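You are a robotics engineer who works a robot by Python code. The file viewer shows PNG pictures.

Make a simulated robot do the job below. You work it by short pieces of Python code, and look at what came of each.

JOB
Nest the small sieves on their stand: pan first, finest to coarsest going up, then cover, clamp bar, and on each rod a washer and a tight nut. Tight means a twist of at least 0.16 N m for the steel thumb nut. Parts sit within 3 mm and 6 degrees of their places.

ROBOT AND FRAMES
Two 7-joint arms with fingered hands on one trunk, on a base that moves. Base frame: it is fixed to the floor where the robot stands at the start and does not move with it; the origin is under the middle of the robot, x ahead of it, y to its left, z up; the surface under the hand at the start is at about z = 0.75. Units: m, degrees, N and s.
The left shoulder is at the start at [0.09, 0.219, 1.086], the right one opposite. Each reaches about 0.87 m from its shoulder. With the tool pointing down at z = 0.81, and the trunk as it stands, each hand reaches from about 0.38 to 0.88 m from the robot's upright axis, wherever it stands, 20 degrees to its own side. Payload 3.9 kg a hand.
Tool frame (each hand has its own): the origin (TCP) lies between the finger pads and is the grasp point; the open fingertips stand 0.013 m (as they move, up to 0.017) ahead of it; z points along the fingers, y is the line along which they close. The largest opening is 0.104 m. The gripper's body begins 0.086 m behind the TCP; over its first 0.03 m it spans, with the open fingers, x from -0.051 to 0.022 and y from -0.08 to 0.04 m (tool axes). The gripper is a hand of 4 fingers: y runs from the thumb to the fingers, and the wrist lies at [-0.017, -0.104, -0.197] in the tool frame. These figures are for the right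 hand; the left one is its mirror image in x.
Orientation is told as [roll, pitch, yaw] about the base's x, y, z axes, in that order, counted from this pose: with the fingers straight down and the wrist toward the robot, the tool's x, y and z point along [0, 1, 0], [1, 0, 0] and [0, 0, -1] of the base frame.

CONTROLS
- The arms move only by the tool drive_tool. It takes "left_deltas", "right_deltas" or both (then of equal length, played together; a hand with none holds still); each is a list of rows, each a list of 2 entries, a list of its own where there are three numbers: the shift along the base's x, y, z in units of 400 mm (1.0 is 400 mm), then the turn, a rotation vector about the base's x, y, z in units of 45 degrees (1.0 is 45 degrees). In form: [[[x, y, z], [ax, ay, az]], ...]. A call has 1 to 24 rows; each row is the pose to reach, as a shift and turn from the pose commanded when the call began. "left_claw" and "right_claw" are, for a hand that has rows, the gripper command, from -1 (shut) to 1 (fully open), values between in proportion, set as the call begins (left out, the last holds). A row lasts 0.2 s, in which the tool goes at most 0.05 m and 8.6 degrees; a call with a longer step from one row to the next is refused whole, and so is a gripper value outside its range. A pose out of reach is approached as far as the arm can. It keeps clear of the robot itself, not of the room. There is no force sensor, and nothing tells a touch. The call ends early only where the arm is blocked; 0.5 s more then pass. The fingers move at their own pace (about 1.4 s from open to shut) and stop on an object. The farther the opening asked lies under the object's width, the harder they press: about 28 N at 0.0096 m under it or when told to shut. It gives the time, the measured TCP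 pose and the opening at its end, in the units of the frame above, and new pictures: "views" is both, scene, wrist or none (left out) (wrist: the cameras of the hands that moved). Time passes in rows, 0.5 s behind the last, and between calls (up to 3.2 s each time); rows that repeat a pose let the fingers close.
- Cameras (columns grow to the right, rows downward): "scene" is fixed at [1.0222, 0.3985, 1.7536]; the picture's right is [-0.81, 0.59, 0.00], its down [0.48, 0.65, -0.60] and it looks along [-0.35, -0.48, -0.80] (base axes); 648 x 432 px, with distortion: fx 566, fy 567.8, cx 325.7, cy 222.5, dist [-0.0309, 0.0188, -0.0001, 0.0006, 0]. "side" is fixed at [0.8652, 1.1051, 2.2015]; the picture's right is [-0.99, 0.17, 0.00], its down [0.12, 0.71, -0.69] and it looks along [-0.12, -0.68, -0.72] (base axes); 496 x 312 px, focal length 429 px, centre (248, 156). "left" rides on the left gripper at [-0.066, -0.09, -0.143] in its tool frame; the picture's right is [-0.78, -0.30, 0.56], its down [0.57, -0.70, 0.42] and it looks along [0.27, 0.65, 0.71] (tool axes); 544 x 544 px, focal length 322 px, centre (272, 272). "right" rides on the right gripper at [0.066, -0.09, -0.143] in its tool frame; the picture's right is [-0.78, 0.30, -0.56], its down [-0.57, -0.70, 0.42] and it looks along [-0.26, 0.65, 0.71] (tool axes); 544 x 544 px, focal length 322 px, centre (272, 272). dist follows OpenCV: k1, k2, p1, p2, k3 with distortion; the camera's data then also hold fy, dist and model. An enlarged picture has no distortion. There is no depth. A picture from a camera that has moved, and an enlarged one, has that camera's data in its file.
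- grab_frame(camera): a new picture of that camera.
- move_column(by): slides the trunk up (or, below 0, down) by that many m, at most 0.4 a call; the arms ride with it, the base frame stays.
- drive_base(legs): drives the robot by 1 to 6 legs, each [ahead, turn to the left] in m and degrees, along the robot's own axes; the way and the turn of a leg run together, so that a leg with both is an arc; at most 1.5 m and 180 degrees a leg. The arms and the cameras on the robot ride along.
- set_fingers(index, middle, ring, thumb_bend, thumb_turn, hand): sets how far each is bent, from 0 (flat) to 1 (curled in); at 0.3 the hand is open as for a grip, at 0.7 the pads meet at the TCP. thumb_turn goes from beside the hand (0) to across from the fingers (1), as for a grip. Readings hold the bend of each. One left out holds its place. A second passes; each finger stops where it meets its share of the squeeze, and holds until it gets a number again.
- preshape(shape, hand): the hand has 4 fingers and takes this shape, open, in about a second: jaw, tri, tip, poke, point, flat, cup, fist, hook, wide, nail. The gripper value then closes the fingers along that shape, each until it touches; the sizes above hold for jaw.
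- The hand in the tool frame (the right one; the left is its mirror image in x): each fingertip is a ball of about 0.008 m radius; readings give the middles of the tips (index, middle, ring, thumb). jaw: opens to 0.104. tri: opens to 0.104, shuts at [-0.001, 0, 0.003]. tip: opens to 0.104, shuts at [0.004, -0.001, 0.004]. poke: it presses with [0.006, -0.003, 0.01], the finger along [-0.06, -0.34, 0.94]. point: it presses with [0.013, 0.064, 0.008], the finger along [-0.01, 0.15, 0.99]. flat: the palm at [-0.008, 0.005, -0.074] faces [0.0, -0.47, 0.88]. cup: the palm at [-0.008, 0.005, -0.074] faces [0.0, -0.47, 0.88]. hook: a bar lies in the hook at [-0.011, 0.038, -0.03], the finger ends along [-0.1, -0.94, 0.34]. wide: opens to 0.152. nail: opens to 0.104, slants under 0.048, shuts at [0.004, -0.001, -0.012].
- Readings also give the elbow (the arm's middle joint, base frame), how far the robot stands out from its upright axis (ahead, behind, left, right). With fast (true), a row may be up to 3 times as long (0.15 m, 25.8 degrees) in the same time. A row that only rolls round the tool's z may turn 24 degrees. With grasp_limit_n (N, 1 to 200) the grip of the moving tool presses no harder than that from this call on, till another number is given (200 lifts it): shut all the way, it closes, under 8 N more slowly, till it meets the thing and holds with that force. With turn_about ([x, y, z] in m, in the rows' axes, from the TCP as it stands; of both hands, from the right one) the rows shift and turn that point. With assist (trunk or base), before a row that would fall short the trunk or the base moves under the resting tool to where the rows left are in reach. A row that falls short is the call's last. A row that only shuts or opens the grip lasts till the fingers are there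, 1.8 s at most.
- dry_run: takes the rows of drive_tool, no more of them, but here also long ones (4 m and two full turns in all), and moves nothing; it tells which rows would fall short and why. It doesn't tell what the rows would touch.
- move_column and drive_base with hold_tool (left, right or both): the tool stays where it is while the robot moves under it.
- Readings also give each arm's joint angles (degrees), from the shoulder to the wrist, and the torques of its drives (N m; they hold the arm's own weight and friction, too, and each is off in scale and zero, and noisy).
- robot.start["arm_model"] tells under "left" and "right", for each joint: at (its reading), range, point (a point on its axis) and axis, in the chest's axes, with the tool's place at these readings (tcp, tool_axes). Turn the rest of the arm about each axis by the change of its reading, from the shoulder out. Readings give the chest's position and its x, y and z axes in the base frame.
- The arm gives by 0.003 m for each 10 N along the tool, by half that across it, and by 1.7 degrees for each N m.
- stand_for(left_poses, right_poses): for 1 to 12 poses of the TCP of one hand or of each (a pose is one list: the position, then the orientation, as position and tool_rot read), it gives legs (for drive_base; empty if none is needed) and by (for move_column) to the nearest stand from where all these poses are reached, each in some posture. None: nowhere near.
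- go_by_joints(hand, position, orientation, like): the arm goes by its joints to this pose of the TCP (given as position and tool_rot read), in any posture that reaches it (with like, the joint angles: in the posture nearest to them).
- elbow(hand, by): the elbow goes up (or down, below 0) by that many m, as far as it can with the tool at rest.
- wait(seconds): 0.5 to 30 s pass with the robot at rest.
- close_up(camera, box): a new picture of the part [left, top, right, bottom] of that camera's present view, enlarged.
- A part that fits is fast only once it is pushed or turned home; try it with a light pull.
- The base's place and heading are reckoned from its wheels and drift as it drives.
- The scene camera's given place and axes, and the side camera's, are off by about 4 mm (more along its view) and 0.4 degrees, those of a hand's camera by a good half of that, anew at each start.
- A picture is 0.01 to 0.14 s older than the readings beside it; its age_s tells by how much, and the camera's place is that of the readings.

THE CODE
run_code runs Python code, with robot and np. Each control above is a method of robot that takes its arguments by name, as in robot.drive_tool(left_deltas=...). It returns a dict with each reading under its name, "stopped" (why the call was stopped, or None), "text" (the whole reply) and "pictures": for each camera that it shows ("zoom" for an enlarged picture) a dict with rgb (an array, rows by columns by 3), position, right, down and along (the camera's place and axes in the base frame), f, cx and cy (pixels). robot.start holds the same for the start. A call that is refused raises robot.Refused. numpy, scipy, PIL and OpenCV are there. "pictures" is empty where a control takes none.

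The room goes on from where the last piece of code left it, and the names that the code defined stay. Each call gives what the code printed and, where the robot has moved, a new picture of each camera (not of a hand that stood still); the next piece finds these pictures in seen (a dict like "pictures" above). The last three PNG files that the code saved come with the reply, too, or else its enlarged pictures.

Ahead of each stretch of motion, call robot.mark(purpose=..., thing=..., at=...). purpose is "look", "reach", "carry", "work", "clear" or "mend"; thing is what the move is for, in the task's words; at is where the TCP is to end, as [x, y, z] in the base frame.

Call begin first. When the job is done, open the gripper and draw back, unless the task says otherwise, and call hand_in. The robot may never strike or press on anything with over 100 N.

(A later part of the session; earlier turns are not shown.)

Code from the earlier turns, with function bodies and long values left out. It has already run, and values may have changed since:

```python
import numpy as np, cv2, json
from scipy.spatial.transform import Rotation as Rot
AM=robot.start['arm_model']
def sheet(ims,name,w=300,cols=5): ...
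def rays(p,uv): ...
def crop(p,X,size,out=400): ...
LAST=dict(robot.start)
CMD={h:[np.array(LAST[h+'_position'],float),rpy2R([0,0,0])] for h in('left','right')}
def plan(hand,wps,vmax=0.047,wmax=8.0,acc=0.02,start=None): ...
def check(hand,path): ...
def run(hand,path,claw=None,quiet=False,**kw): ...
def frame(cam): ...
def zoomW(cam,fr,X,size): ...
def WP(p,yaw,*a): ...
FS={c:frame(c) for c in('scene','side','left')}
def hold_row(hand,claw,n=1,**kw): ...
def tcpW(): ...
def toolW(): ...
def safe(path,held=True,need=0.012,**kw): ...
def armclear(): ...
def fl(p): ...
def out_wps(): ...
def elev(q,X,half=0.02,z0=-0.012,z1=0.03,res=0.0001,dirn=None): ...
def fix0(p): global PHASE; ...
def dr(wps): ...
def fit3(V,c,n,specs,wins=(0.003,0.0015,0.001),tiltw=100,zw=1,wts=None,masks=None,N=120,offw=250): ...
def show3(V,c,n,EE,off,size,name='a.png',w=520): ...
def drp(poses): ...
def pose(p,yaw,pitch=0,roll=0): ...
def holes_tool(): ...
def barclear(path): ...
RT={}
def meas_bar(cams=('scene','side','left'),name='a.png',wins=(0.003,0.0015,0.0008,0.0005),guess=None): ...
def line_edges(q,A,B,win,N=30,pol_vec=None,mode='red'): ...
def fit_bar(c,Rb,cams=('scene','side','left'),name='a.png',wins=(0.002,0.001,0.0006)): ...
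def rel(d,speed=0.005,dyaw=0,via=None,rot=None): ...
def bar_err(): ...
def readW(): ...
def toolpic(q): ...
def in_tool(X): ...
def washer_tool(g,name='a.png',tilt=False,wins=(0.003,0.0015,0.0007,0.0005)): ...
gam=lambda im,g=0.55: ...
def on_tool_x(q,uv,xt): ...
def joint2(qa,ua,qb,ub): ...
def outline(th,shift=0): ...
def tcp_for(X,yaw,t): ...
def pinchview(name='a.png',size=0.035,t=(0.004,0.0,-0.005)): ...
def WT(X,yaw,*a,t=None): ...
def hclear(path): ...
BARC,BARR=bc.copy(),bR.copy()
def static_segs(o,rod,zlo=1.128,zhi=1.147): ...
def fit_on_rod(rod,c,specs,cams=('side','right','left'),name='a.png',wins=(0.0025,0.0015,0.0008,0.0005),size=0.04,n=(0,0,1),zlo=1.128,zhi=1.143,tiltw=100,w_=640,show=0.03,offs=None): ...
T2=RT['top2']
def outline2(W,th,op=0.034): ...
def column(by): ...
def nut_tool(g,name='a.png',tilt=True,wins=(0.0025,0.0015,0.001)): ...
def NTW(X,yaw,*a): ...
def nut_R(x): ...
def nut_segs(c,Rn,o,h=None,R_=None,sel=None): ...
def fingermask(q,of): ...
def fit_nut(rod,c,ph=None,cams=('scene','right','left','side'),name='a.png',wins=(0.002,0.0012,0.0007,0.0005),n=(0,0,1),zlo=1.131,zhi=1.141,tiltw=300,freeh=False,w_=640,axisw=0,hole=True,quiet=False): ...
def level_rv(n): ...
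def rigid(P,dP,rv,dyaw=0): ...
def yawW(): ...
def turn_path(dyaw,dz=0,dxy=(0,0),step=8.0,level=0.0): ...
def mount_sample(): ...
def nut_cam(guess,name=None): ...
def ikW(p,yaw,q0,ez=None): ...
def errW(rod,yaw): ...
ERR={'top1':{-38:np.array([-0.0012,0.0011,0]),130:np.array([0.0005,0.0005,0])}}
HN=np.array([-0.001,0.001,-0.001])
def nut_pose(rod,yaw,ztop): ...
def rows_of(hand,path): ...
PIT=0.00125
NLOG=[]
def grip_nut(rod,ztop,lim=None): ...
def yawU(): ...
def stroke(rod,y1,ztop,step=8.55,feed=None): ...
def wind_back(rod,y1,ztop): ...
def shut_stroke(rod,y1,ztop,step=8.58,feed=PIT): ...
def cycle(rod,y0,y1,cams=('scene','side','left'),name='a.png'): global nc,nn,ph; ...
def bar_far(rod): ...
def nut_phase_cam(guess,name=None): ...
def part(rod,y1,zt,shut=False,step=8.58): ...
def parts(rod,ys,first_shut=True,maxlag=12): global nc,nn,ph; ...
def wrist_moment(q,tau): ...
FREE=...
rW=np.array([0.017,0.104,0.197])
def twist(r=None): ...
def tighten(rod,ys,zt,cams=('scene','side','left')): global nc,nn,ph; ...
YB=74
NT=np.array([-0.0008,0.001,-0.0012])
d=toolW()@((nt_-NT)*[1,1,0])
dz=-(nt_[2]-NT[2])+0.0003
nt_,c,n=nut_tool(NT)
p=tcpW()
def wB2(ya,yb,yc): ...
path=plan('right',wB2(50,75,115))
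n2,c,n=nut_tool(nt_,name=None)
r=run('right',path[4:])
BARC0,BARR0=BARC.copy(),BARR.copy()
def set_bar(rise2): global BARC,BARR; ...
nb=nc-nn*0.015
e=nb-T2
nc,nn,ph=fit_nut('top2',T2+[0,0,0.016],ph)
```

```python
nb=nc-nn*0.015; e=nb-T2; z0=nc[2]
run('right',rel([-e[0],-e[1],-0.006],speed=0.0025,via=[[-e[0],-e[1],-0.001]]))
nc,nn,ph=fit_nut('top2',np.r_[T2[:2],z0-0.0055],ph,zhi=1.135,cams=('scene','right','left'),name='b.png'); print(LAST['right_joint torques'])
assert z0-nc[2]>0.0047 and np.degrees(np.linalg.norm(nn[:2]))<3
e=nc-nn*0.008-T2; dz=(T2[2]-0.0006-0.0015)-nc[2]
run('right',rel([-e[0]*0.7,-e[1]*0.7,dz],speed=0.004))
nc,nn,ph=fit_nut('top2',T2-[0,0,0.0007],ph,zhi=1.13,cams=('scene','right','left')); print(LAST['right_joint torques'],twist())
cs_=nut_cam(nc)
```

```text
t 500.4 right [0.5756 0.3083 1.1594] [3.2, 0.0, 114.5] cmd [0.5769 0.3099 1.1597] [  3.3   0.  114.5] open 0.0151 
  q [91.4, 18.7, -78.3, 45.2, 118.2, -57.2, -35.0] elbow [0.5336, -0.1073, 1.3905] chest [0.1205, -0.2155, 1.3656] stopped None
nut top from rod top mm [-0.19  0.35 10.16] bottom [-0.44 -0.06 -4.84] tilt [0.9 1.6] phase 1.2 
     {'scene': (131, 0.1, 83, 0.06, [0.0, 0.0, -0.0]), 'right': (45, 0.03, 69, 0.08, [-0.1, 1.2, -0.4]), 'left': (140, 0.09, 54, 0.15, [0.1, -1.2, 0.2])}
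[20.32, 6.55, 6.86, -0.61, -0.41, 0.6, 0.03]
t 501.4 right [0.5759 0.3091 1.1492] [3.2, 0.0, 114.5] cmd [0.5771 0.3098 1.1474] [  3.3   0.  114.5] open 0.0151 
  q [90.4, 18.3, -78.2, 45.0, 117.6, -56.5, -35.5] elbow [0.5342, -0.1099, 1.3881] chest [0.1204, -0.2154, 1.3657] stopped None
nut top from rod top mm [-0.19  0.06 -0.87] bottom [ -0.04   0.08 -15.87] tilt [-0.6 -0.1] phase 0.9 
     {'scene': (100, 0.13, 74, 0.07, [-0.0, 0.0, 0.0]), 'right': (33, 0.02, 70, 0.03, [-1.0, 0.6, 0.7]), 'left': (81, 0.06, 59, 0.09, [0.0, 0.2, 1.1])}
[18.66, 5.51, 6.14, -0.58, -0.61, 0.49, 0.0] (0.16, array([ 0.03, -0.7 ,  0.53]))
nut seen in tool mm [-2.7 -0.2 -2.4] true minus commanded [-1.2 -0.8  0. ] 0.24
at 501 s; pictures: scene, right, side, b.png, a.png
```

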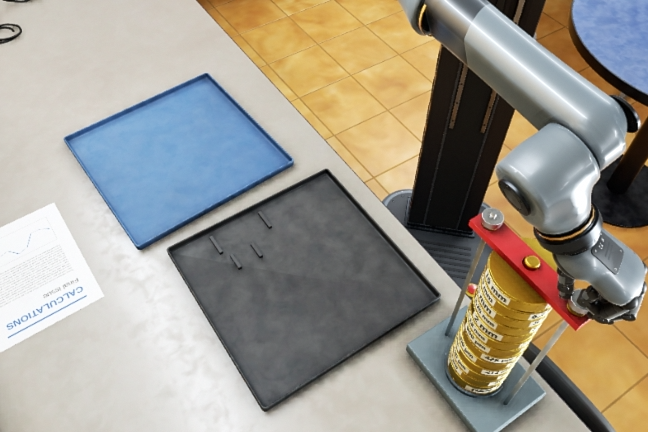

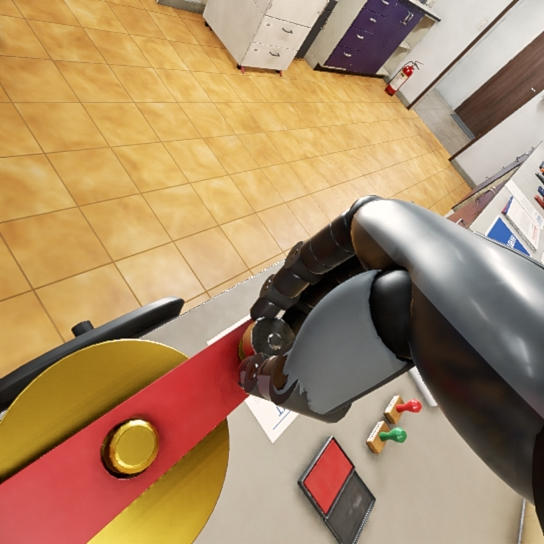

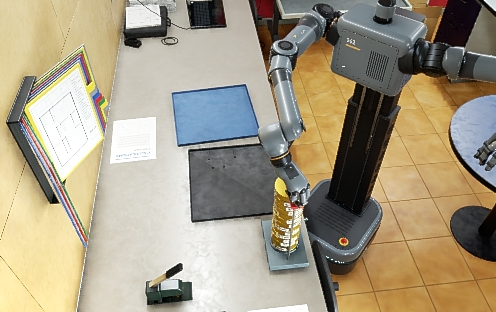

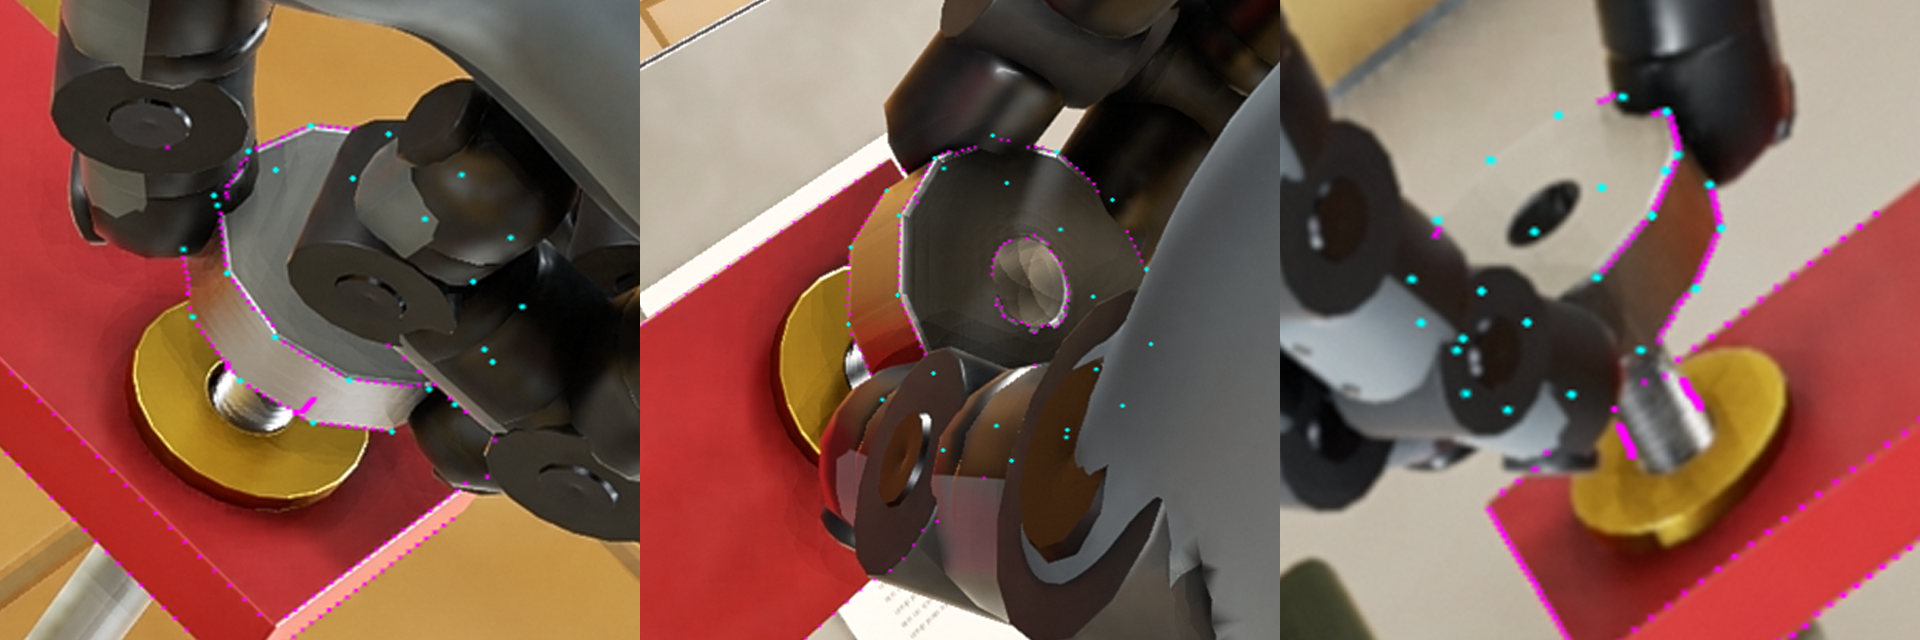

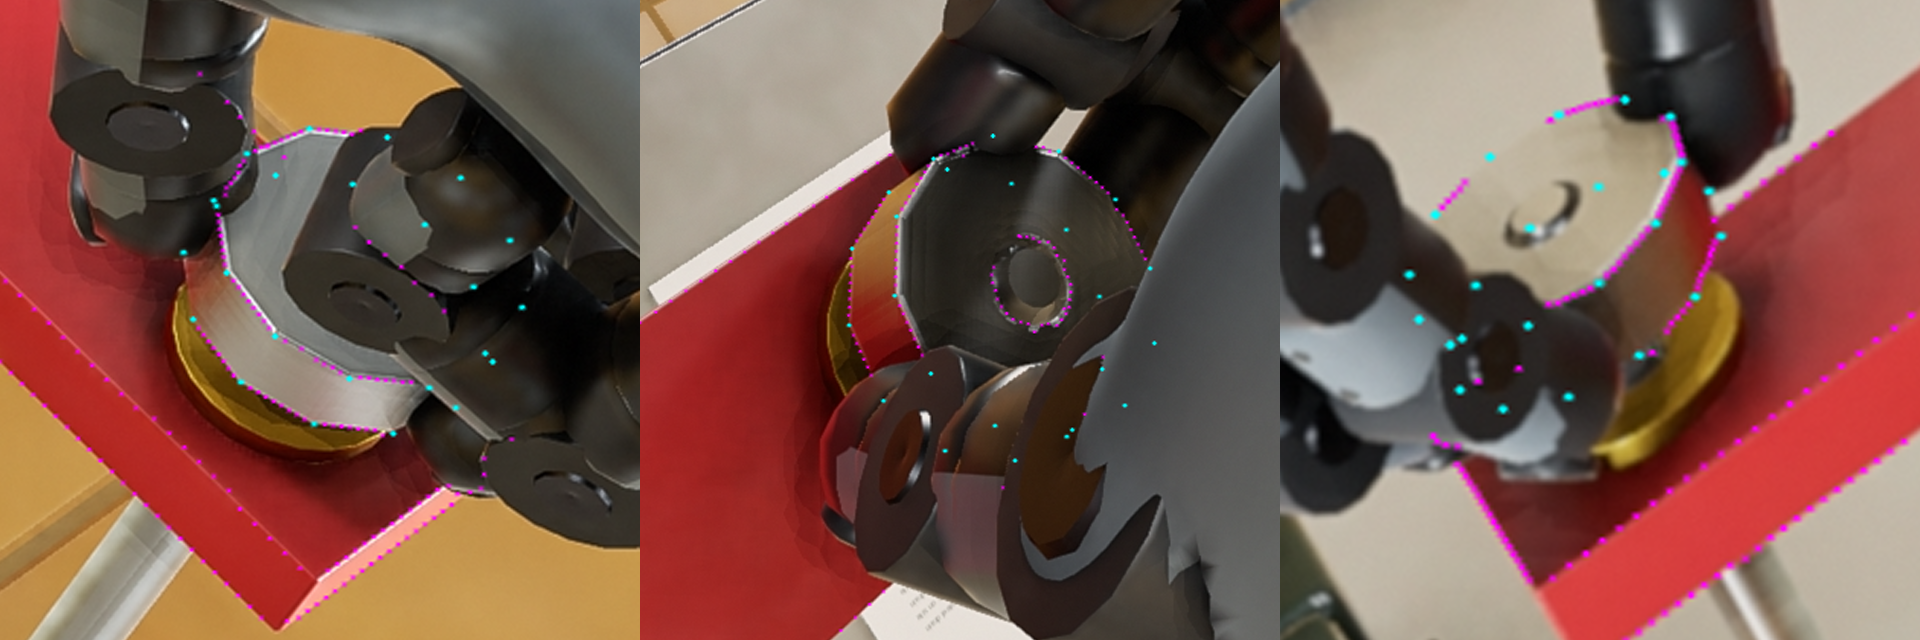

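```python
HN0=HN.copy(); HN=np.array([-0.003,0.0005,-0.002])
for dy in(-104,-112,-120,-128): print(dy,check('right',turn_path(dy,dz=-0.0012))[:200])
robot.mark(purpose='work',thing='nut',at=fl([T2[0],T2[1],1.143]))
path=turn_path(-110,dz=-0.0012,dxy=(0,-0.0006),step=8.5); assert check('right',path).startswith('every')
z0=nc[2]; r=run('right',path); print(r['right_joint torques'],r['right_fingertips'],armclear(),twist()); HN=HN0.copy()
nc,nn,ph=fit_nut('top2',nc-[0,0,0.0004],None,zhi=1.13,cams=('scene','side','left'),wins=(0.0015,0.001,0.0007,0.0005)); print('sank',(z0-nc[2])*1000)
cs_=nut_cam(nc)
```

```text
-104 every row is in reach
-112 every row is in reach
-120 every row is in reach
-128 every row is in reach
t 504.6 right [0.5793 0.3125 1.149 ] [3.4, 0.0, 4.1] cmd [0.579  0.3141 1.1462] [3.3 0.  4.5] open 0.0155 
  q [110.0, 5.0, -116.0, 56.0, 93.0, -68.9, 112.3] elbow [0.4594, -0.0598, 1.4439] chest [0.1198, -0.2149, 1.3632] stopped None
[16.29, 8.03, 4.37, -4.45, -0.91, -0.11, -0.01] [[0.0083, 0.0141, 0.0035], [-0.0115, 0.0168, 0.0037], [-0.0297, -0.0046, -0.0641], [-0.0014, -0.0201, 0.0027]] [np.float64(0.239), np.float64(0.219)] (-0.14, array([-0.94,  0.21, -0.17]))
nut top from rod top mm [ 0.08 -0.17 -0.96] bottom [  0.12   0.13 -15.96] tilt [-0.2 -1.1] phase 15.4 
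     {'scene': (81, 0.13, 5, 0.09, [-0.0, 0.0, -0.0]), 'side': (108, 0.15, 93, 0.23, [-0.0, -0.0, 0.0]), 'left': (87, 0.04, 40, 0.19, [1.6, -0.5, 0.4])}
sank 0.09080904114666666
nut seen in tool mm [-2.8 -0.1 -3.5] true minus commanded [-0.2 -1.3  0. ] 0.25
at 505 s; pictures: scene, right, side, a.png
```

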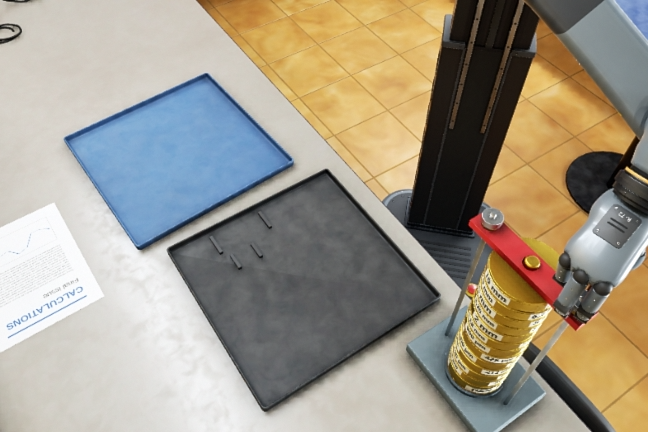

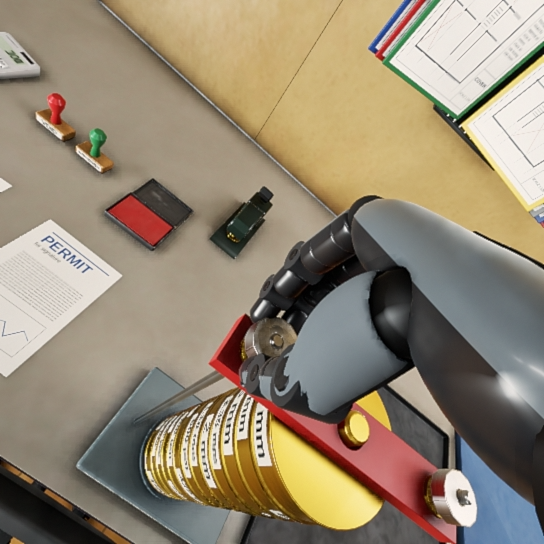

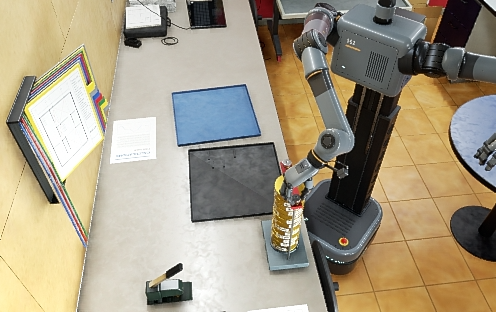

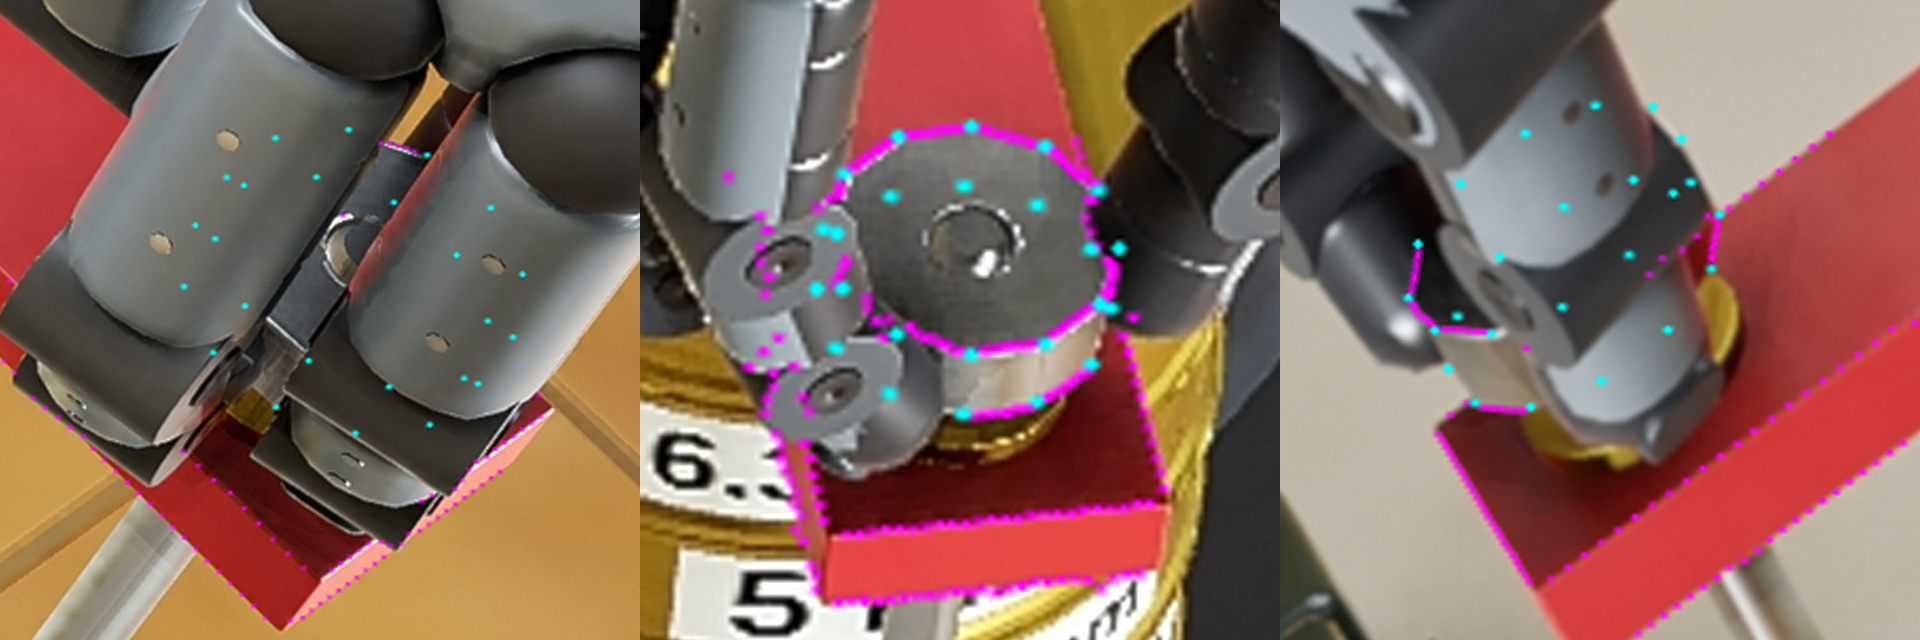

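```python
ERR['top2']={0:np.array([-0.0003,-0.0008,0]),120:np.array([-0.0008,-0.0014,0])}
HN=np.array([-0.001,0.001,-0.001])
def look_open(rod,zg,name='a.png'):
    global nc,nn,ph
    nc,nn,ph=fit_nut(rod,np.r_[RT[rod][:2],zg],None,zhi=1.13,cams=('scene','side','left'),wins=(0.001,0.0007,0.0005),quiet=True,name=name,tiltw=3000)
    c=nut_cam(np.r_[RT[rod][:2],nc[2]]); return toolW().T@(c-tcpW())
def cycle2(rod,y0,y1,zg):
    """shut, turn, open and wind back, measure"""
    z0,p0=nc[2],ph; r=shut_stroke(rod,y1,z0); t1=twist(); o=np.round((np.array(r['right_position'])-CMD['right'][0])*1000,1); tips=r['right_fingertips']
    exp=PIT*(y0-y1)/360; r0=wind_back(rod,y0,z0-exp); t=look_open(rod,z0-exp)
    lag=(ph-(p0-(y0-y1))+10)%30-10
    print('   t %.1f sank %.2f of %.2f, lag %.1f'%(r0['clock'],(z0-nc[2])*1000,exp*1000,lag),'end twist',t1,'off',o,'tips y',tips[0][1],tips[1][1],'thumb x',tips[3][0],'open twist',twist()[0],'q4',r['right_joint angles'][3],r0['right_joint angles'][3])
    return z0-nc[2],exp,lag,t
r0=wind_back('top2',120,nc[2]-0.0002); print(r0['right_joint angles'],twist())
t=look_open('top2',nc[2]-0.0002)
for k in range(2):
    d,exp,lag,t=cycle2('top2',120,-4,nc[2])
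```

```text
[86.6, 17.5, -69.0, 45.5, 107.8, -60.1, -39.9] (0.12, array([-0.09, -0.63,  0.47]))
nut top from rod top mm [-0.19  0.02 -1.31] bottom [ -0.18   0.02 -16.31] tilt [-0.  0.] phase 14.2 
nut seen in tool mm [-1.3  1.4 -0.8] true minus commanded [-0.9 -1.9  0. ] 0.24
nut top from rod top mm [-0.17  0.03 -1.76] bottom [ -0.17   0.03 -16.76] tilt [-0.  0.] phase 13.0 
nut seen in tool mm [-0.9  1.3 -1. ] true minus commanded [-0.6 -1.6  0. ] 0.25
   t 515.4 sank 0.44 of 0.43, lag 2.9 end twist (-0.06, array([-1.47,  1.31, -0.63])) off [ 0.4 -3.2  1.1] tips y 0.0163 0.0143 thumb x -0.0006 open twist 0.16 q4 38.2 45.1
nut top from rod top mm [-0.17  0.02 -2.16] bottom [ -0.17   0.02 -17.16] tilt [-0.  0.] phase 17.4 
nut seen in tool mm [-1.   1.5 -1. ] true minus commanded [-0.6 -1.8  0. ] 0.25
   t 523.2 sank 0.40 of 0.43, lag 8.4 end twist (-0.09, array([-1.19,  0.9 , -0.47])) off [-0.1 -2.3  1.1] tips y 0.0164 0.0172 thumb x -0.0008 open twist 0.15 q4 36.2 45.3
at 523 s; pictures: scene, right, side, a.png
```

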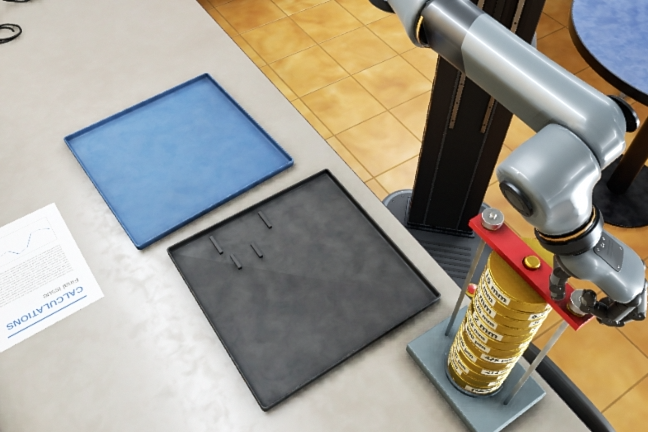

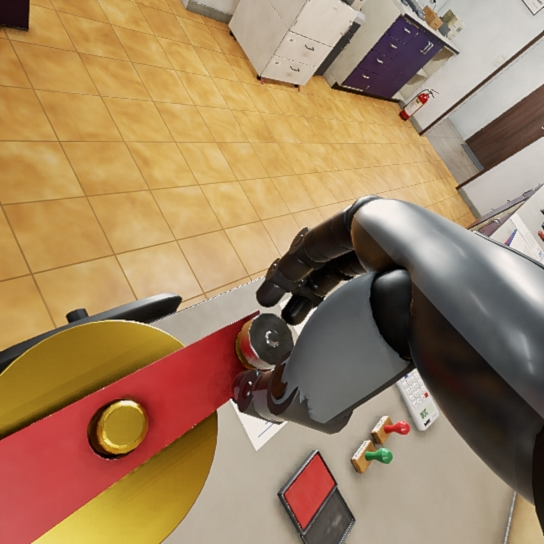

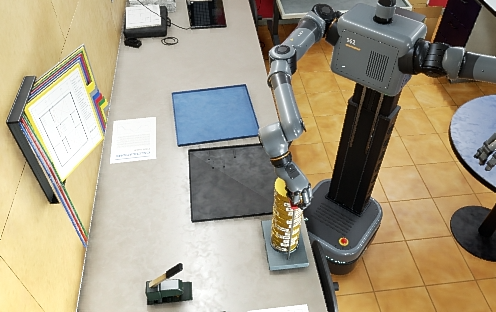

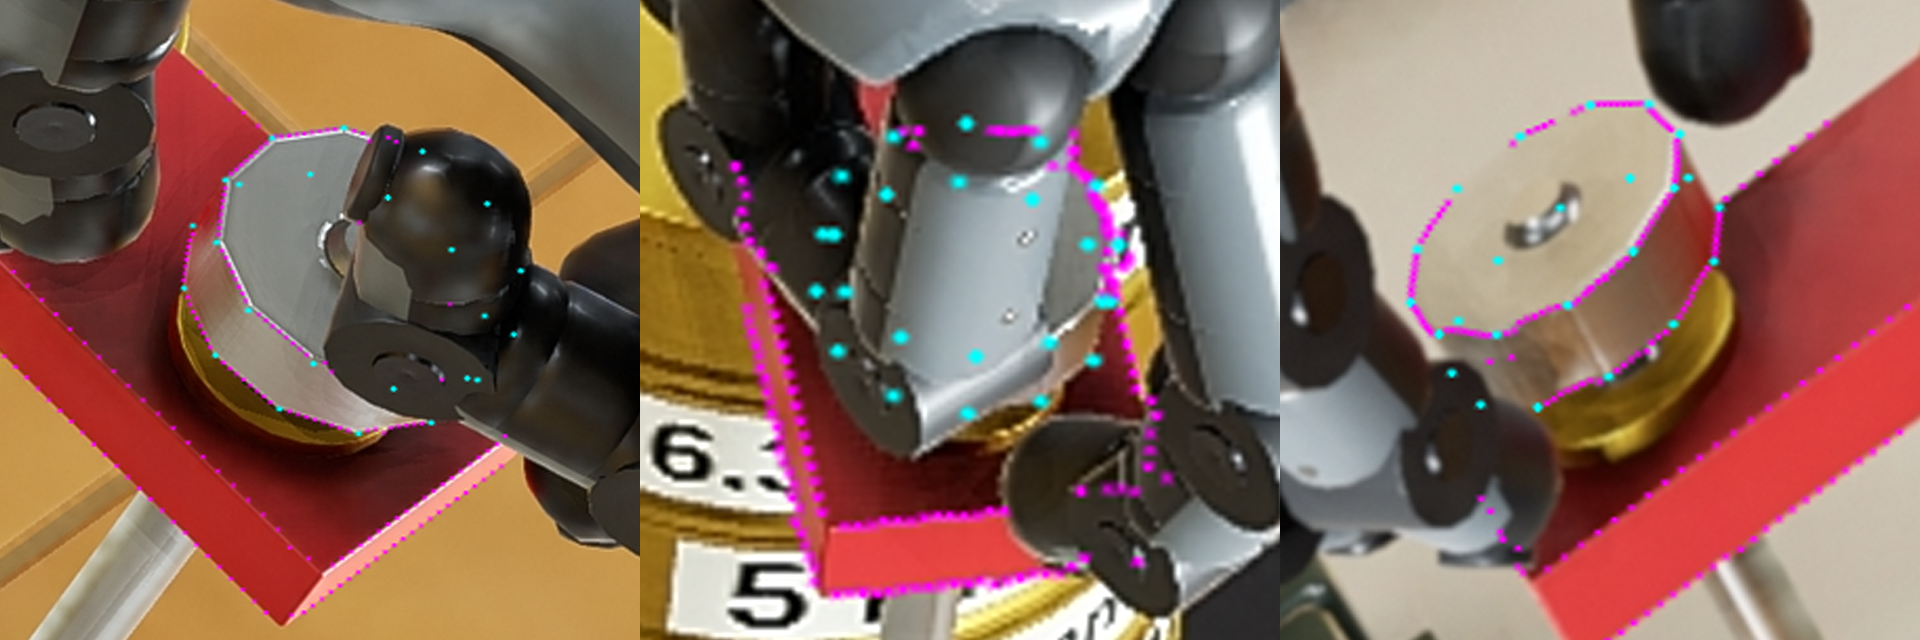

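```python
ERR['top2']={0:np.array([-0.0003,0.0005,0]),120:np.array([-0.0007,-0.0017,0])}
def cycle2(rod,y0n,y1):
    y0=yawU(); z0,p0=nc[2],ph; r=shut_stroke(rod,y1,z0); t1=twist(); o=np.round((np.array(r['right_position'])-CMD['right'][0])*1000,1); tips=r['right_fingertips']
    exp=PIT*(y0-y1)/360; r0=wind_back(rod,y0n,z0-exp); t=look_open(rod,z0-exp)
    lag=(ph-(p0-(y0-y1))+10)%30-10
    print('   t %.1f sank %.2f of %.2f, lag %.1f'%(r0['clock'],(z0-nc[2])*1000,exp*1000,lag),'end twist',t1,'off',o,'tips y',tips[0][1],tips[1][1],'thumb x',tips[3][0],'open twist',twist()[0],'q4',r['right_joint angles'][3],r0['right_joint angles'][3])
    return z0-nc[2],exp,lag,t
for k in range(8):
    d,exp,lag,t=cycle2('top2',124,-4)
    if d<0.55*exp or abs(t[0]+0.001)>0.002 or nc[2]<T2[2]-0.0058: break
```

```text
nut top from rod top mm [-0.15  0.02 -2.57] bottom [ -0.14   0.02 -17.57] tilt [-0. -0.] phase 14.1 
nut seen in tool mm [-1.7  1.3 -1. ] true minus commanded [-1.1 -2.3  0. ] 0.26
   t 531.2 sank 0.41 of 0.43, lag 0.7 end twist (-0.17, array([-1.25,  0.52, -0.34])) off [-1.3 -0.4 -0.2] tips y 0.0181 0.0175 thumb x 0.0006 open twist 0.12 q4 37.9 37.8
nut top from rod top mm [-0.18  0.01 -3.05] bottom [ -0.17   0.01 -18.05] tilt [-0.  0.] phase 11.8 
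nut seen in tool mm [-1.6  1.  -1. ] true minus commanded [-1.2 -2.   0. ] 0.27
   t 538.8 sank 0.47 of 0.44, lag 5.6 end twist (-0.12, array([-1.33,  0.83, -0.44])) off [-1.3 -1.9  0.3] tips y 0.0182 0.0144 thumb x -0.0003 open twist 0.16 q4 37.2 38.5
nut top from rod top mm [-0.41 -0.03 -3.81] bottom [ -0.4   -0.03 -18.81] tilt [-0.  0.] phase 2.9 
nut seen in tool mm [-1.8  1.3 -0.7] true minus commanded [-1.2 -2.4  0. ] 0.33
   t 546.2 sank 0.77 of 0.44, lag -0.8 end twist (-0.11, array([-1.69,  1.22, -0.61])) off [-1.9 -1.1 -0.6] tips y 0.0176 0.0164 thumb x -0.0011 open twist 0.14 q4 38.8 38.4
nut top from rod top mm [-0.17  0.01 -3.83] bottom [ -0.16   0.01 -18.83] tilt [-0. -0.] phase 5.8 
nut seen in tool mm [-1.9  0.3 -1.4] true minus commanded [-1.9 -1.6  0. ] 0.31
   t 554.0 sank 0.02 of 0.44, lag 10.9 end twist (-0.17, array([-1.86,  0.66, -0.36])) off [-1.2  0.2  1. ] tips y 0.018 0.0185 thumb x -0.0004 open twist 0.14 q4 37.0 37.9
at 554 s; pictures: scene, right, side, a.png
```

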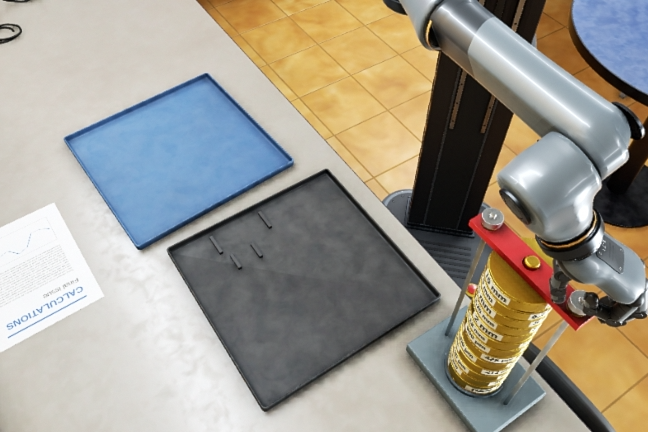

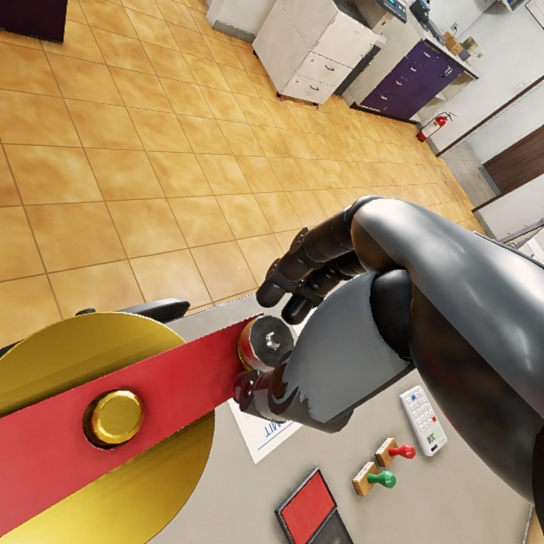

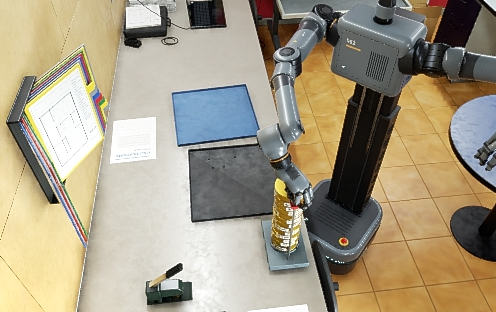

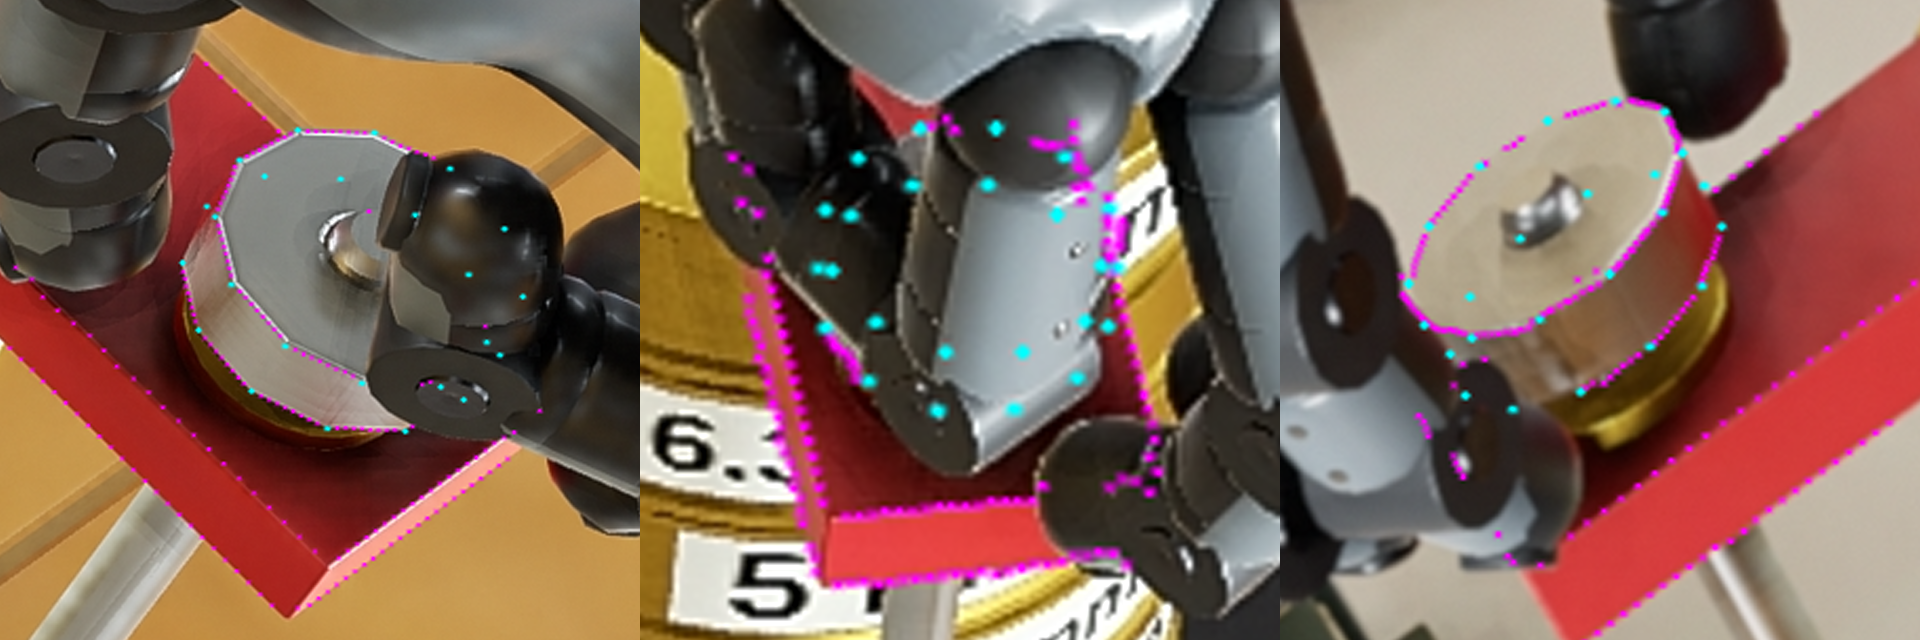

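```python
ERR['top2']={0:np.array([-0.0008,0.0003,0]),120:np.array([-0.0011,-0.0018,0])}
for k in range(5):
    d,exp,lag,t=cycle2('top2',124,-4)
    if d<0 or abs(t[0]+0.001)>0.002 or nc[2]<T2[2]-0.0058: break
```

```text
nut top from rod top mm [-0.17  0.02 -4.29] bottom [ -0.16   0.02 -19.29] tilt [-0. -0.] phase 29.3 
nut seen in tool mm [-1.3  2.  -1. ] true minus commanded [-0.8 -2.8  0. ] 0.3
   t 562.0 sank 0.46 of 0.44, lag 1.5 end twist (-0.13, array([-1.67,  0.51, -0.26])) off [-1.2 -1.  -0.2] tips y 0.0169 0.0174 thumb x -0.0002 open twist 0.17 q4 36.2 37.0
nut top from rod top mm [-0.1  -0.   -4.67] bottom [ -0.09  -0.   -19.67] tilt [-0. -0.] phase 28.2 
nut seen in tool mm [-0.9  0.9 -1.1] true minus commanded [-1.1 -1.7  0. ] 0.35
   t 569.6 sank 0.38 of 0.44, lag 7.0 end twist (-0.2, array([-1.76,  1.11, -0.63])) off [-0.6 -2.4  0.2] tips y 0.0189 0.0147 thumb x -0.0014 open twist 0.12 q4 39.0 37.6
nut top from rod top mm [-0.05  0.01 -5.04] bottom [ -0.04   0.01 -20.04] tilt [-0. -0.] phase 21.8 
nut seen in tool mm [-1.   2.1 -1.1] true minus commanded [-0.4 -2.7  0. ] 0.33
   t 577.9 sank 0.37 of 0.44, lag 1.6 end twist (-0.16, array([-2.06,  1.45, -0.74])) off [-0.8 -3.4  0.5] tips y 0.0177 0.016 thumb x -0.0005 open twist 0.07 q4 38.1 38.4
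nut top from rod top mm [-0.14 -0.01 -5.52] bottom [ -0.13  -0.01 -20.52] tilt [-0. -0.] phase 4.7 
nut seen in tool mm [-0.3  2.  -1. ] true minus commanded [ 0.  -2.2  0. ] 0.38
   t 586.0 sank 0.48 of 0.44, lag -9.1 end twist (-0.09, array([-1.07,  0.75, -0.39])) off [-0.4 -2.2  0.3] tips y 0.0191 0.0167 thumb x -0.0003 open twist 0.09 q4 38.6 37.1
nut top from rod top mm [-0.07 -0.01 -5.87] bottom [ -0.06  -0.   -20.87] tilt [-0. -0.] phase 3.5 
nut seen in tool mm [-0.9  2.1 -1.1] true minus commanded [-0.4 -2.6  0. ] 0.33
   t 593.6 sank 0.34 of 0.44, lag 6.8 end twist (-0.18, array([-1.7 ,  1.04, -0.59])) off [-0.1 -3.5 -0.3] tips y 0.0187 0.0147 thumb x -0.0004 open twist 0.17 q4 38.3 38.1
at 594 s; pictures: scene, side, a.png
```

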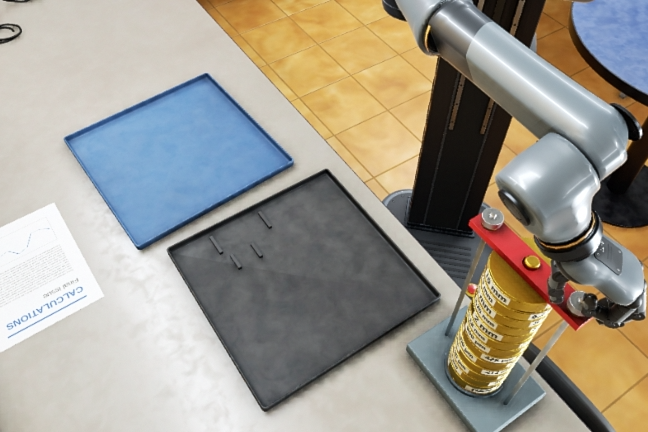

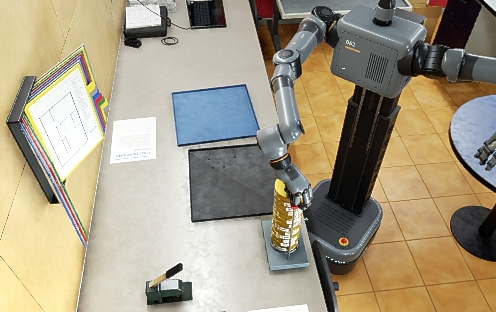

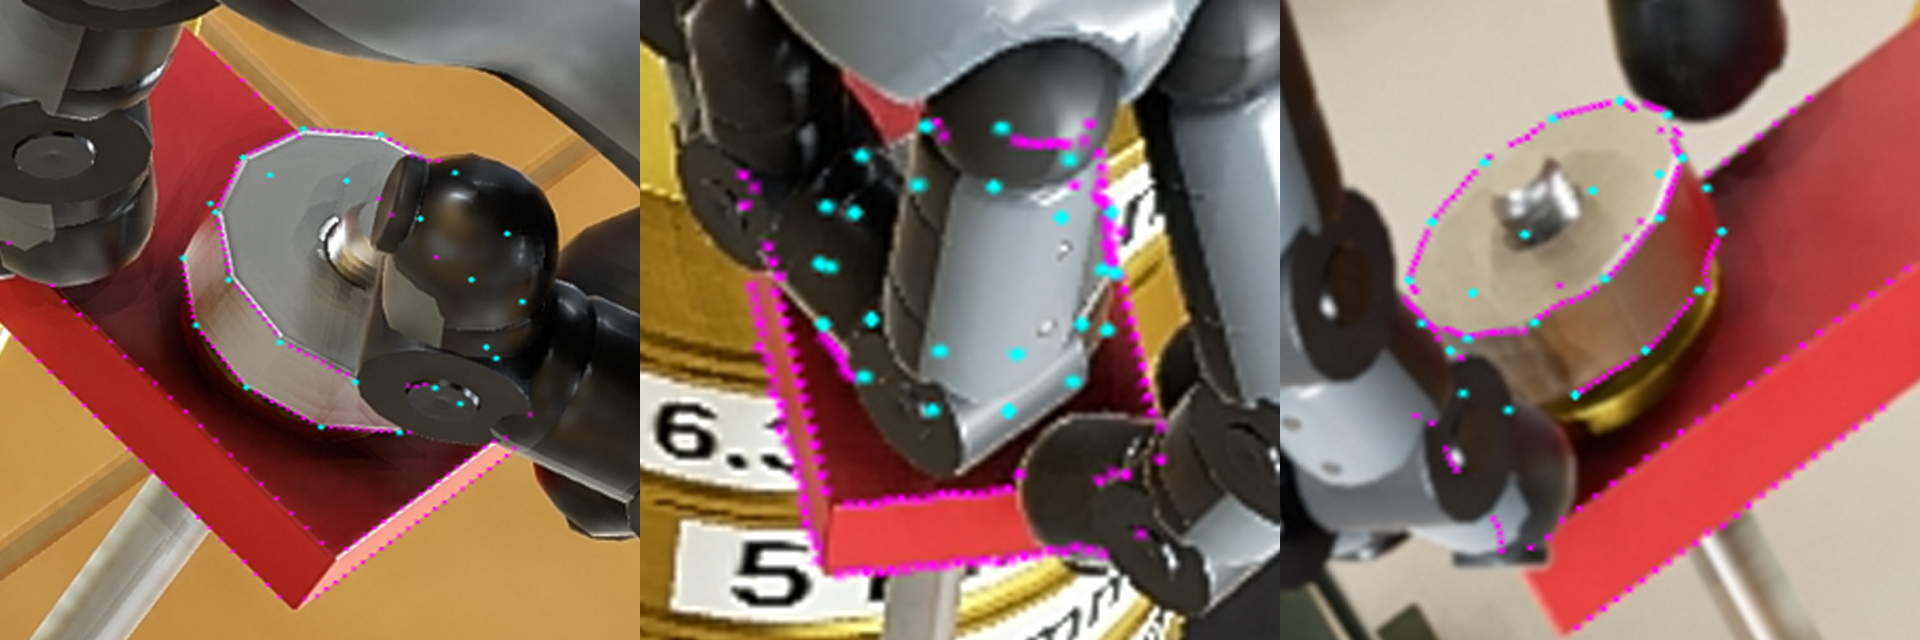

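```python
FREE+=[([92.9,22.6,-81.2,52.7,116.7,-53.2,-31.7],[20.27,6.49,7.32,-1.12,-0.57,0.69,0.05]),([92.0,19.2,-78.4,45.8,118.4,-57.5,-34.6],[20.99,6.07,6.98,-0.77,-0.4,0.54,0.03]),
 ([-24.1,57.3,-33.6,88.5,-64.3,13.1,92.1],[0.57,8.33,4.82,3.85,0.34,-0.06,-0.03]),([49.4,41.4,-107.7,74.8,17.0,2.0,46.0],[12.93,4.12,6.38,1.39,-0.34,0.45,-0.01]),
 ([36.2,52.4,-102.7,37.1,24.3,32.5,57.8],[11.24,12.31,4.02,-2.96,0.45,0.39,-0.04]),(LAST['right_joint angles'],LAST['right_joint torques'])]
FREE+=[(q,t) for rod,y,q,t,lag in NLOG if rod=='open1']
def wrist_axes(q):
    m=AM['right']; T=np.eye(3); A=[]
    for i in range(7):
        a=np.array(m['axis'][i]); a=a/np.linalg.norm(a); A.append(T@a); T=T@Rot.from_rotvec(a*np.radians(q[i]-m['at'][i])).as_matrix()
    Rt=T@np.array(m['tool_axes']).T; return np.array([Rt.T@a for a in A[4:]])
Am=np.vstack([np.c_[wrist_axes(q)[:,:2],np.eye(3)] for q,t in FREE]); bm=np.concatenate([t[4:] for q,t in FREE])
sol=np.linalg.lstsq(Am,bm,rcond=None)[0]; MG=np.r_[sol[:2],0]; TAU0=sol[2:]; print('gravity moment',MG,'zeros',TAU0,'residual sd',(Am@sol-bm).reshape(-1,3).std(0))
def twist2(q=None,t=None):
    q=q or LAST['right_joint angles']; t=t or LAST['right_joint torques']
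    M=np.linalg.solve(wrist_axes(q),np.array(t[4:])-TAU0)-MG; return round(float(M@rW/0.197),2),np.round(M,2)
print('free',[twist2(q,t)[0] for q,t in FREE]); print('rod 1',[(y,twist2(q,t)[0]) for rod,y,q,t,lag in NLOG])
```

```text
gravity moment [-0.7528  0.0687  0.    ] zeros [-0.4956  0.0041 -0.0339] residual sd [0.462  0.0682 0.0426]
free [-0.04, -0.08, -0.22, -0.07, 0.11, -0.03, -0.04, 0.03, 0.17, 0.1, -0.3, 0.21, -0.01, 0.13, 0.05, 0.11]
rod 1 [(160, 0.05), (94, 0.19), (28, 0.01), (-37, 0.02), (160, 0.11), (126, 0.24), (100, 0.18), (74, 0.25), (48, 0.46), (22, 0.26)]
at 594 s; pictures: none, as the robot has not moved
```

```python
def wrist_feats(q):
    m=AM['right']; T=np.eye(3); A=[]; Ts=[]
    for i in range(7):
        a=np.array(m['axis'][i]); a=a/np.linalg.norm(a); A.append(T@a); T=T@Rot.from_rotvec(a*np.radians(q[i]-m['at'][i])).as_matrix(); Ts.append(T)
    up=np.array([0,0,1.]); F=np.zeros((3,12))
    for j in range(3):
        for l in range(j,3): F[j,3*l:3*l+3]=[A[4+j]@np.cross(Ts[4+l][:,k],up) for k in range(3)]
        F[j,9+j]=1
    return F
Am=np.vstack([wrist_feats(q) for q,t in FREE]); sol=np.linalg.lstsq(np.vstack([Am,0.05*np.eye(12)]),np.r_[bm,np.zeros(12)],rcond=None)[0]
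print(np.round(sol,2),'residual sd',(Am@sol-bm).reshape(-1,3).std(0)); GS=sol
def twist2(q=None,t=None):
    q=q or LAST['right_joint angles']; t=t or LAST['right_joint torques']
    M=np.linalg.solve(wrist_axes(q),np.array(t[4:])-wrist_feats(q)@GS); return round(float(M@rW/0.197),2),np.round(M,2)
print('free',[twist2(q,t)[0] for q,t in FREE]); print('rod 1',[(y,twist2(q,t)[0]) for rod,y,q,t,lag in NLOG])
```

```text
[ 0.08 -0.44  0.21  0.33 -0.58 -0.51  0.33  0.03 -0.51  0.05  0.28 -0.01] residual sd [0.0945 0.0646 0.0426]
free [-0.06, -0.1, 0.03, -0.05, 0.06, -0.03, -0.03, 0.04, 0.07, 0.03, -0.05, 0.06, -0.05, 0.06, 0.0, 0.06]
rod 1 [(160, 0.0), (94, 0.11), (28, 0.02), (-37, 0.06), (160, 0.06), (126, 0.14), (100, 0.07), (74, 0.25), (48, 0.47), (22, 0.27)]
at 594 s; pictures: none, as the robot has not moved
```

```python
def bar_rise():
    """height of the bar near each end against its first, level rest (scene camera, long top edges)"""
    out=[]
    for s in(-1,1):
        q=zoomW('scene',FS['scene'],BARC0+BARR0@[s*0.07,0,0],0.035); v=[]
        for sy,z in((-1,-0.0116),(-1,0),(1,0)):
            A,B=BARC0+BARR0@[s*0.035,sy*0.01783,z],BARC0+BARR0@[s*0.095,sy*0.01783,z]; e=line_edges(q,A,B,0.0008,N=40)
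            if len(e)<10: v.append(None); continue
            m=np.cross(rays(q,e),B-A); m/=np.linalg.norm(m,axis=1)[:,None]; v.append(round(float(np.median((m@(q['position']-A))/m[:,2]))*1000,2))
        out.append(v)
    return out
print('bar',bar_rise())
ERR['top2']={0:np.array([-0.0008,0.0006,0]),120:np.array([-0.0006,-0.0022,0])}
def tighten(rod,ys,cams=('scene','side','left'),stop=0.33):
    global nc,nn,ph
    ims=[]
    for y in ys:
        y0=yawU(); p0=ph; N=int(np.ceil((y0-y)/7)); zt=nc[2]-0.0002; r=run('right',[nut_pose(rod,y0+(y-y0)*k/N,zt) for k in range(1,N+1)],quiet=True)
        nc,nn,ph=fit_nut(rod,np.r_[RT[rod][:2],nc[2]-0.00004],None,zhi=1.13,cams=cams,wins=(0.001,0.0007,0.0005),quiet=True,name=None,tiltw=3000,axisw=3000)
        d=(p0-ph+3)%30-3; tw=twist2(); ims.append(crop(zoomW('right',frame('right'),nc,0.035),nc,0.035,480))
        print('   yaw %d: hand turned %.0f, nut %.1f; twist'%(y,y0-y,d),tw,'off',np.round((np.array(r['right_position'])-CMD['right'][0])*1000,1),r['right_opening'],'tips y',r['right_fingertips'][0][1],r['right_fingertips'][1][1],'thumb x',r['right_fingertips'][3][0])
        if d<0.35*(y0-y) or abs(tw[1][1])>1.7 or tw[0]>stop: break
    sheet(ims,'a.png',480,4); print('bar',bar_rise())
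r=run('right',[nut_pose('top2',124,nc[2])]*4,claw=-1,grasp_limit_n=200,quiet=True); print('shut',r['right_opening'],twist2(),r['right_fingertips'])
nc,nn,ph=fit_nut('top2',nc,None,zhi=1.13,cams=('scene','side','left'),wins=(0.001,0.0007,0.0005),quiet=True,name=None,tiltw=3000,axisw=3000)
tighten('top2',(103,82,61,40,19,-2))
```

```text
bar [[-0.04, -0.2, -0.02], [0.82, 0.35, 0.42]]
shut 0.0203 (0.04, array([-0.33,  0.5 , -0.2 ])) [[0.008, 0.0181, 0.003], [-0.0105, 0.0161, 0.0039], [-0.0302, -0.0057, -0.0638], [-0.0009, -0.0197, 0.0017]]
nut top from rod top mm [-0.05 -0.02 -5.86] bottom [ -0.04  -0.02 -20.86] tilt [-0. -0.] phase 1.7 
nut top from rod top mm [-0.05 -0.03 -5.88] bottom [ -0.05  -0.03 -20.88] tilt [-0. -0.] phase 22.1 
   yaw 103: hand turned 21, nut 9.6; twist (0.32, array([-0.12,  0.49,  0.07])) off [-0.7 -1.4 -0.2] 0.0173 tips y 0.0159 0.0161 thumb x -0.006
nut top from rod top mm [-0.04 -0.03 -5.83] bottom [ -0.04  -0.03 -20.83] tilt [-0.  0.] phase 22.2 
   yaw 82: hand turned 21, nut -0.2; twist (0.34, array([-0.39, -0.46,  0.61])) off [-4.2 -0.4 -0.4] 0.0173 tips y 0.0137 0.0179 thumb x -0.0012
bar [[0.01, -0.16, 0.01], [0.83, 0.54, None]]
at 599 s; pictures: scene, right, side, a.png
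```

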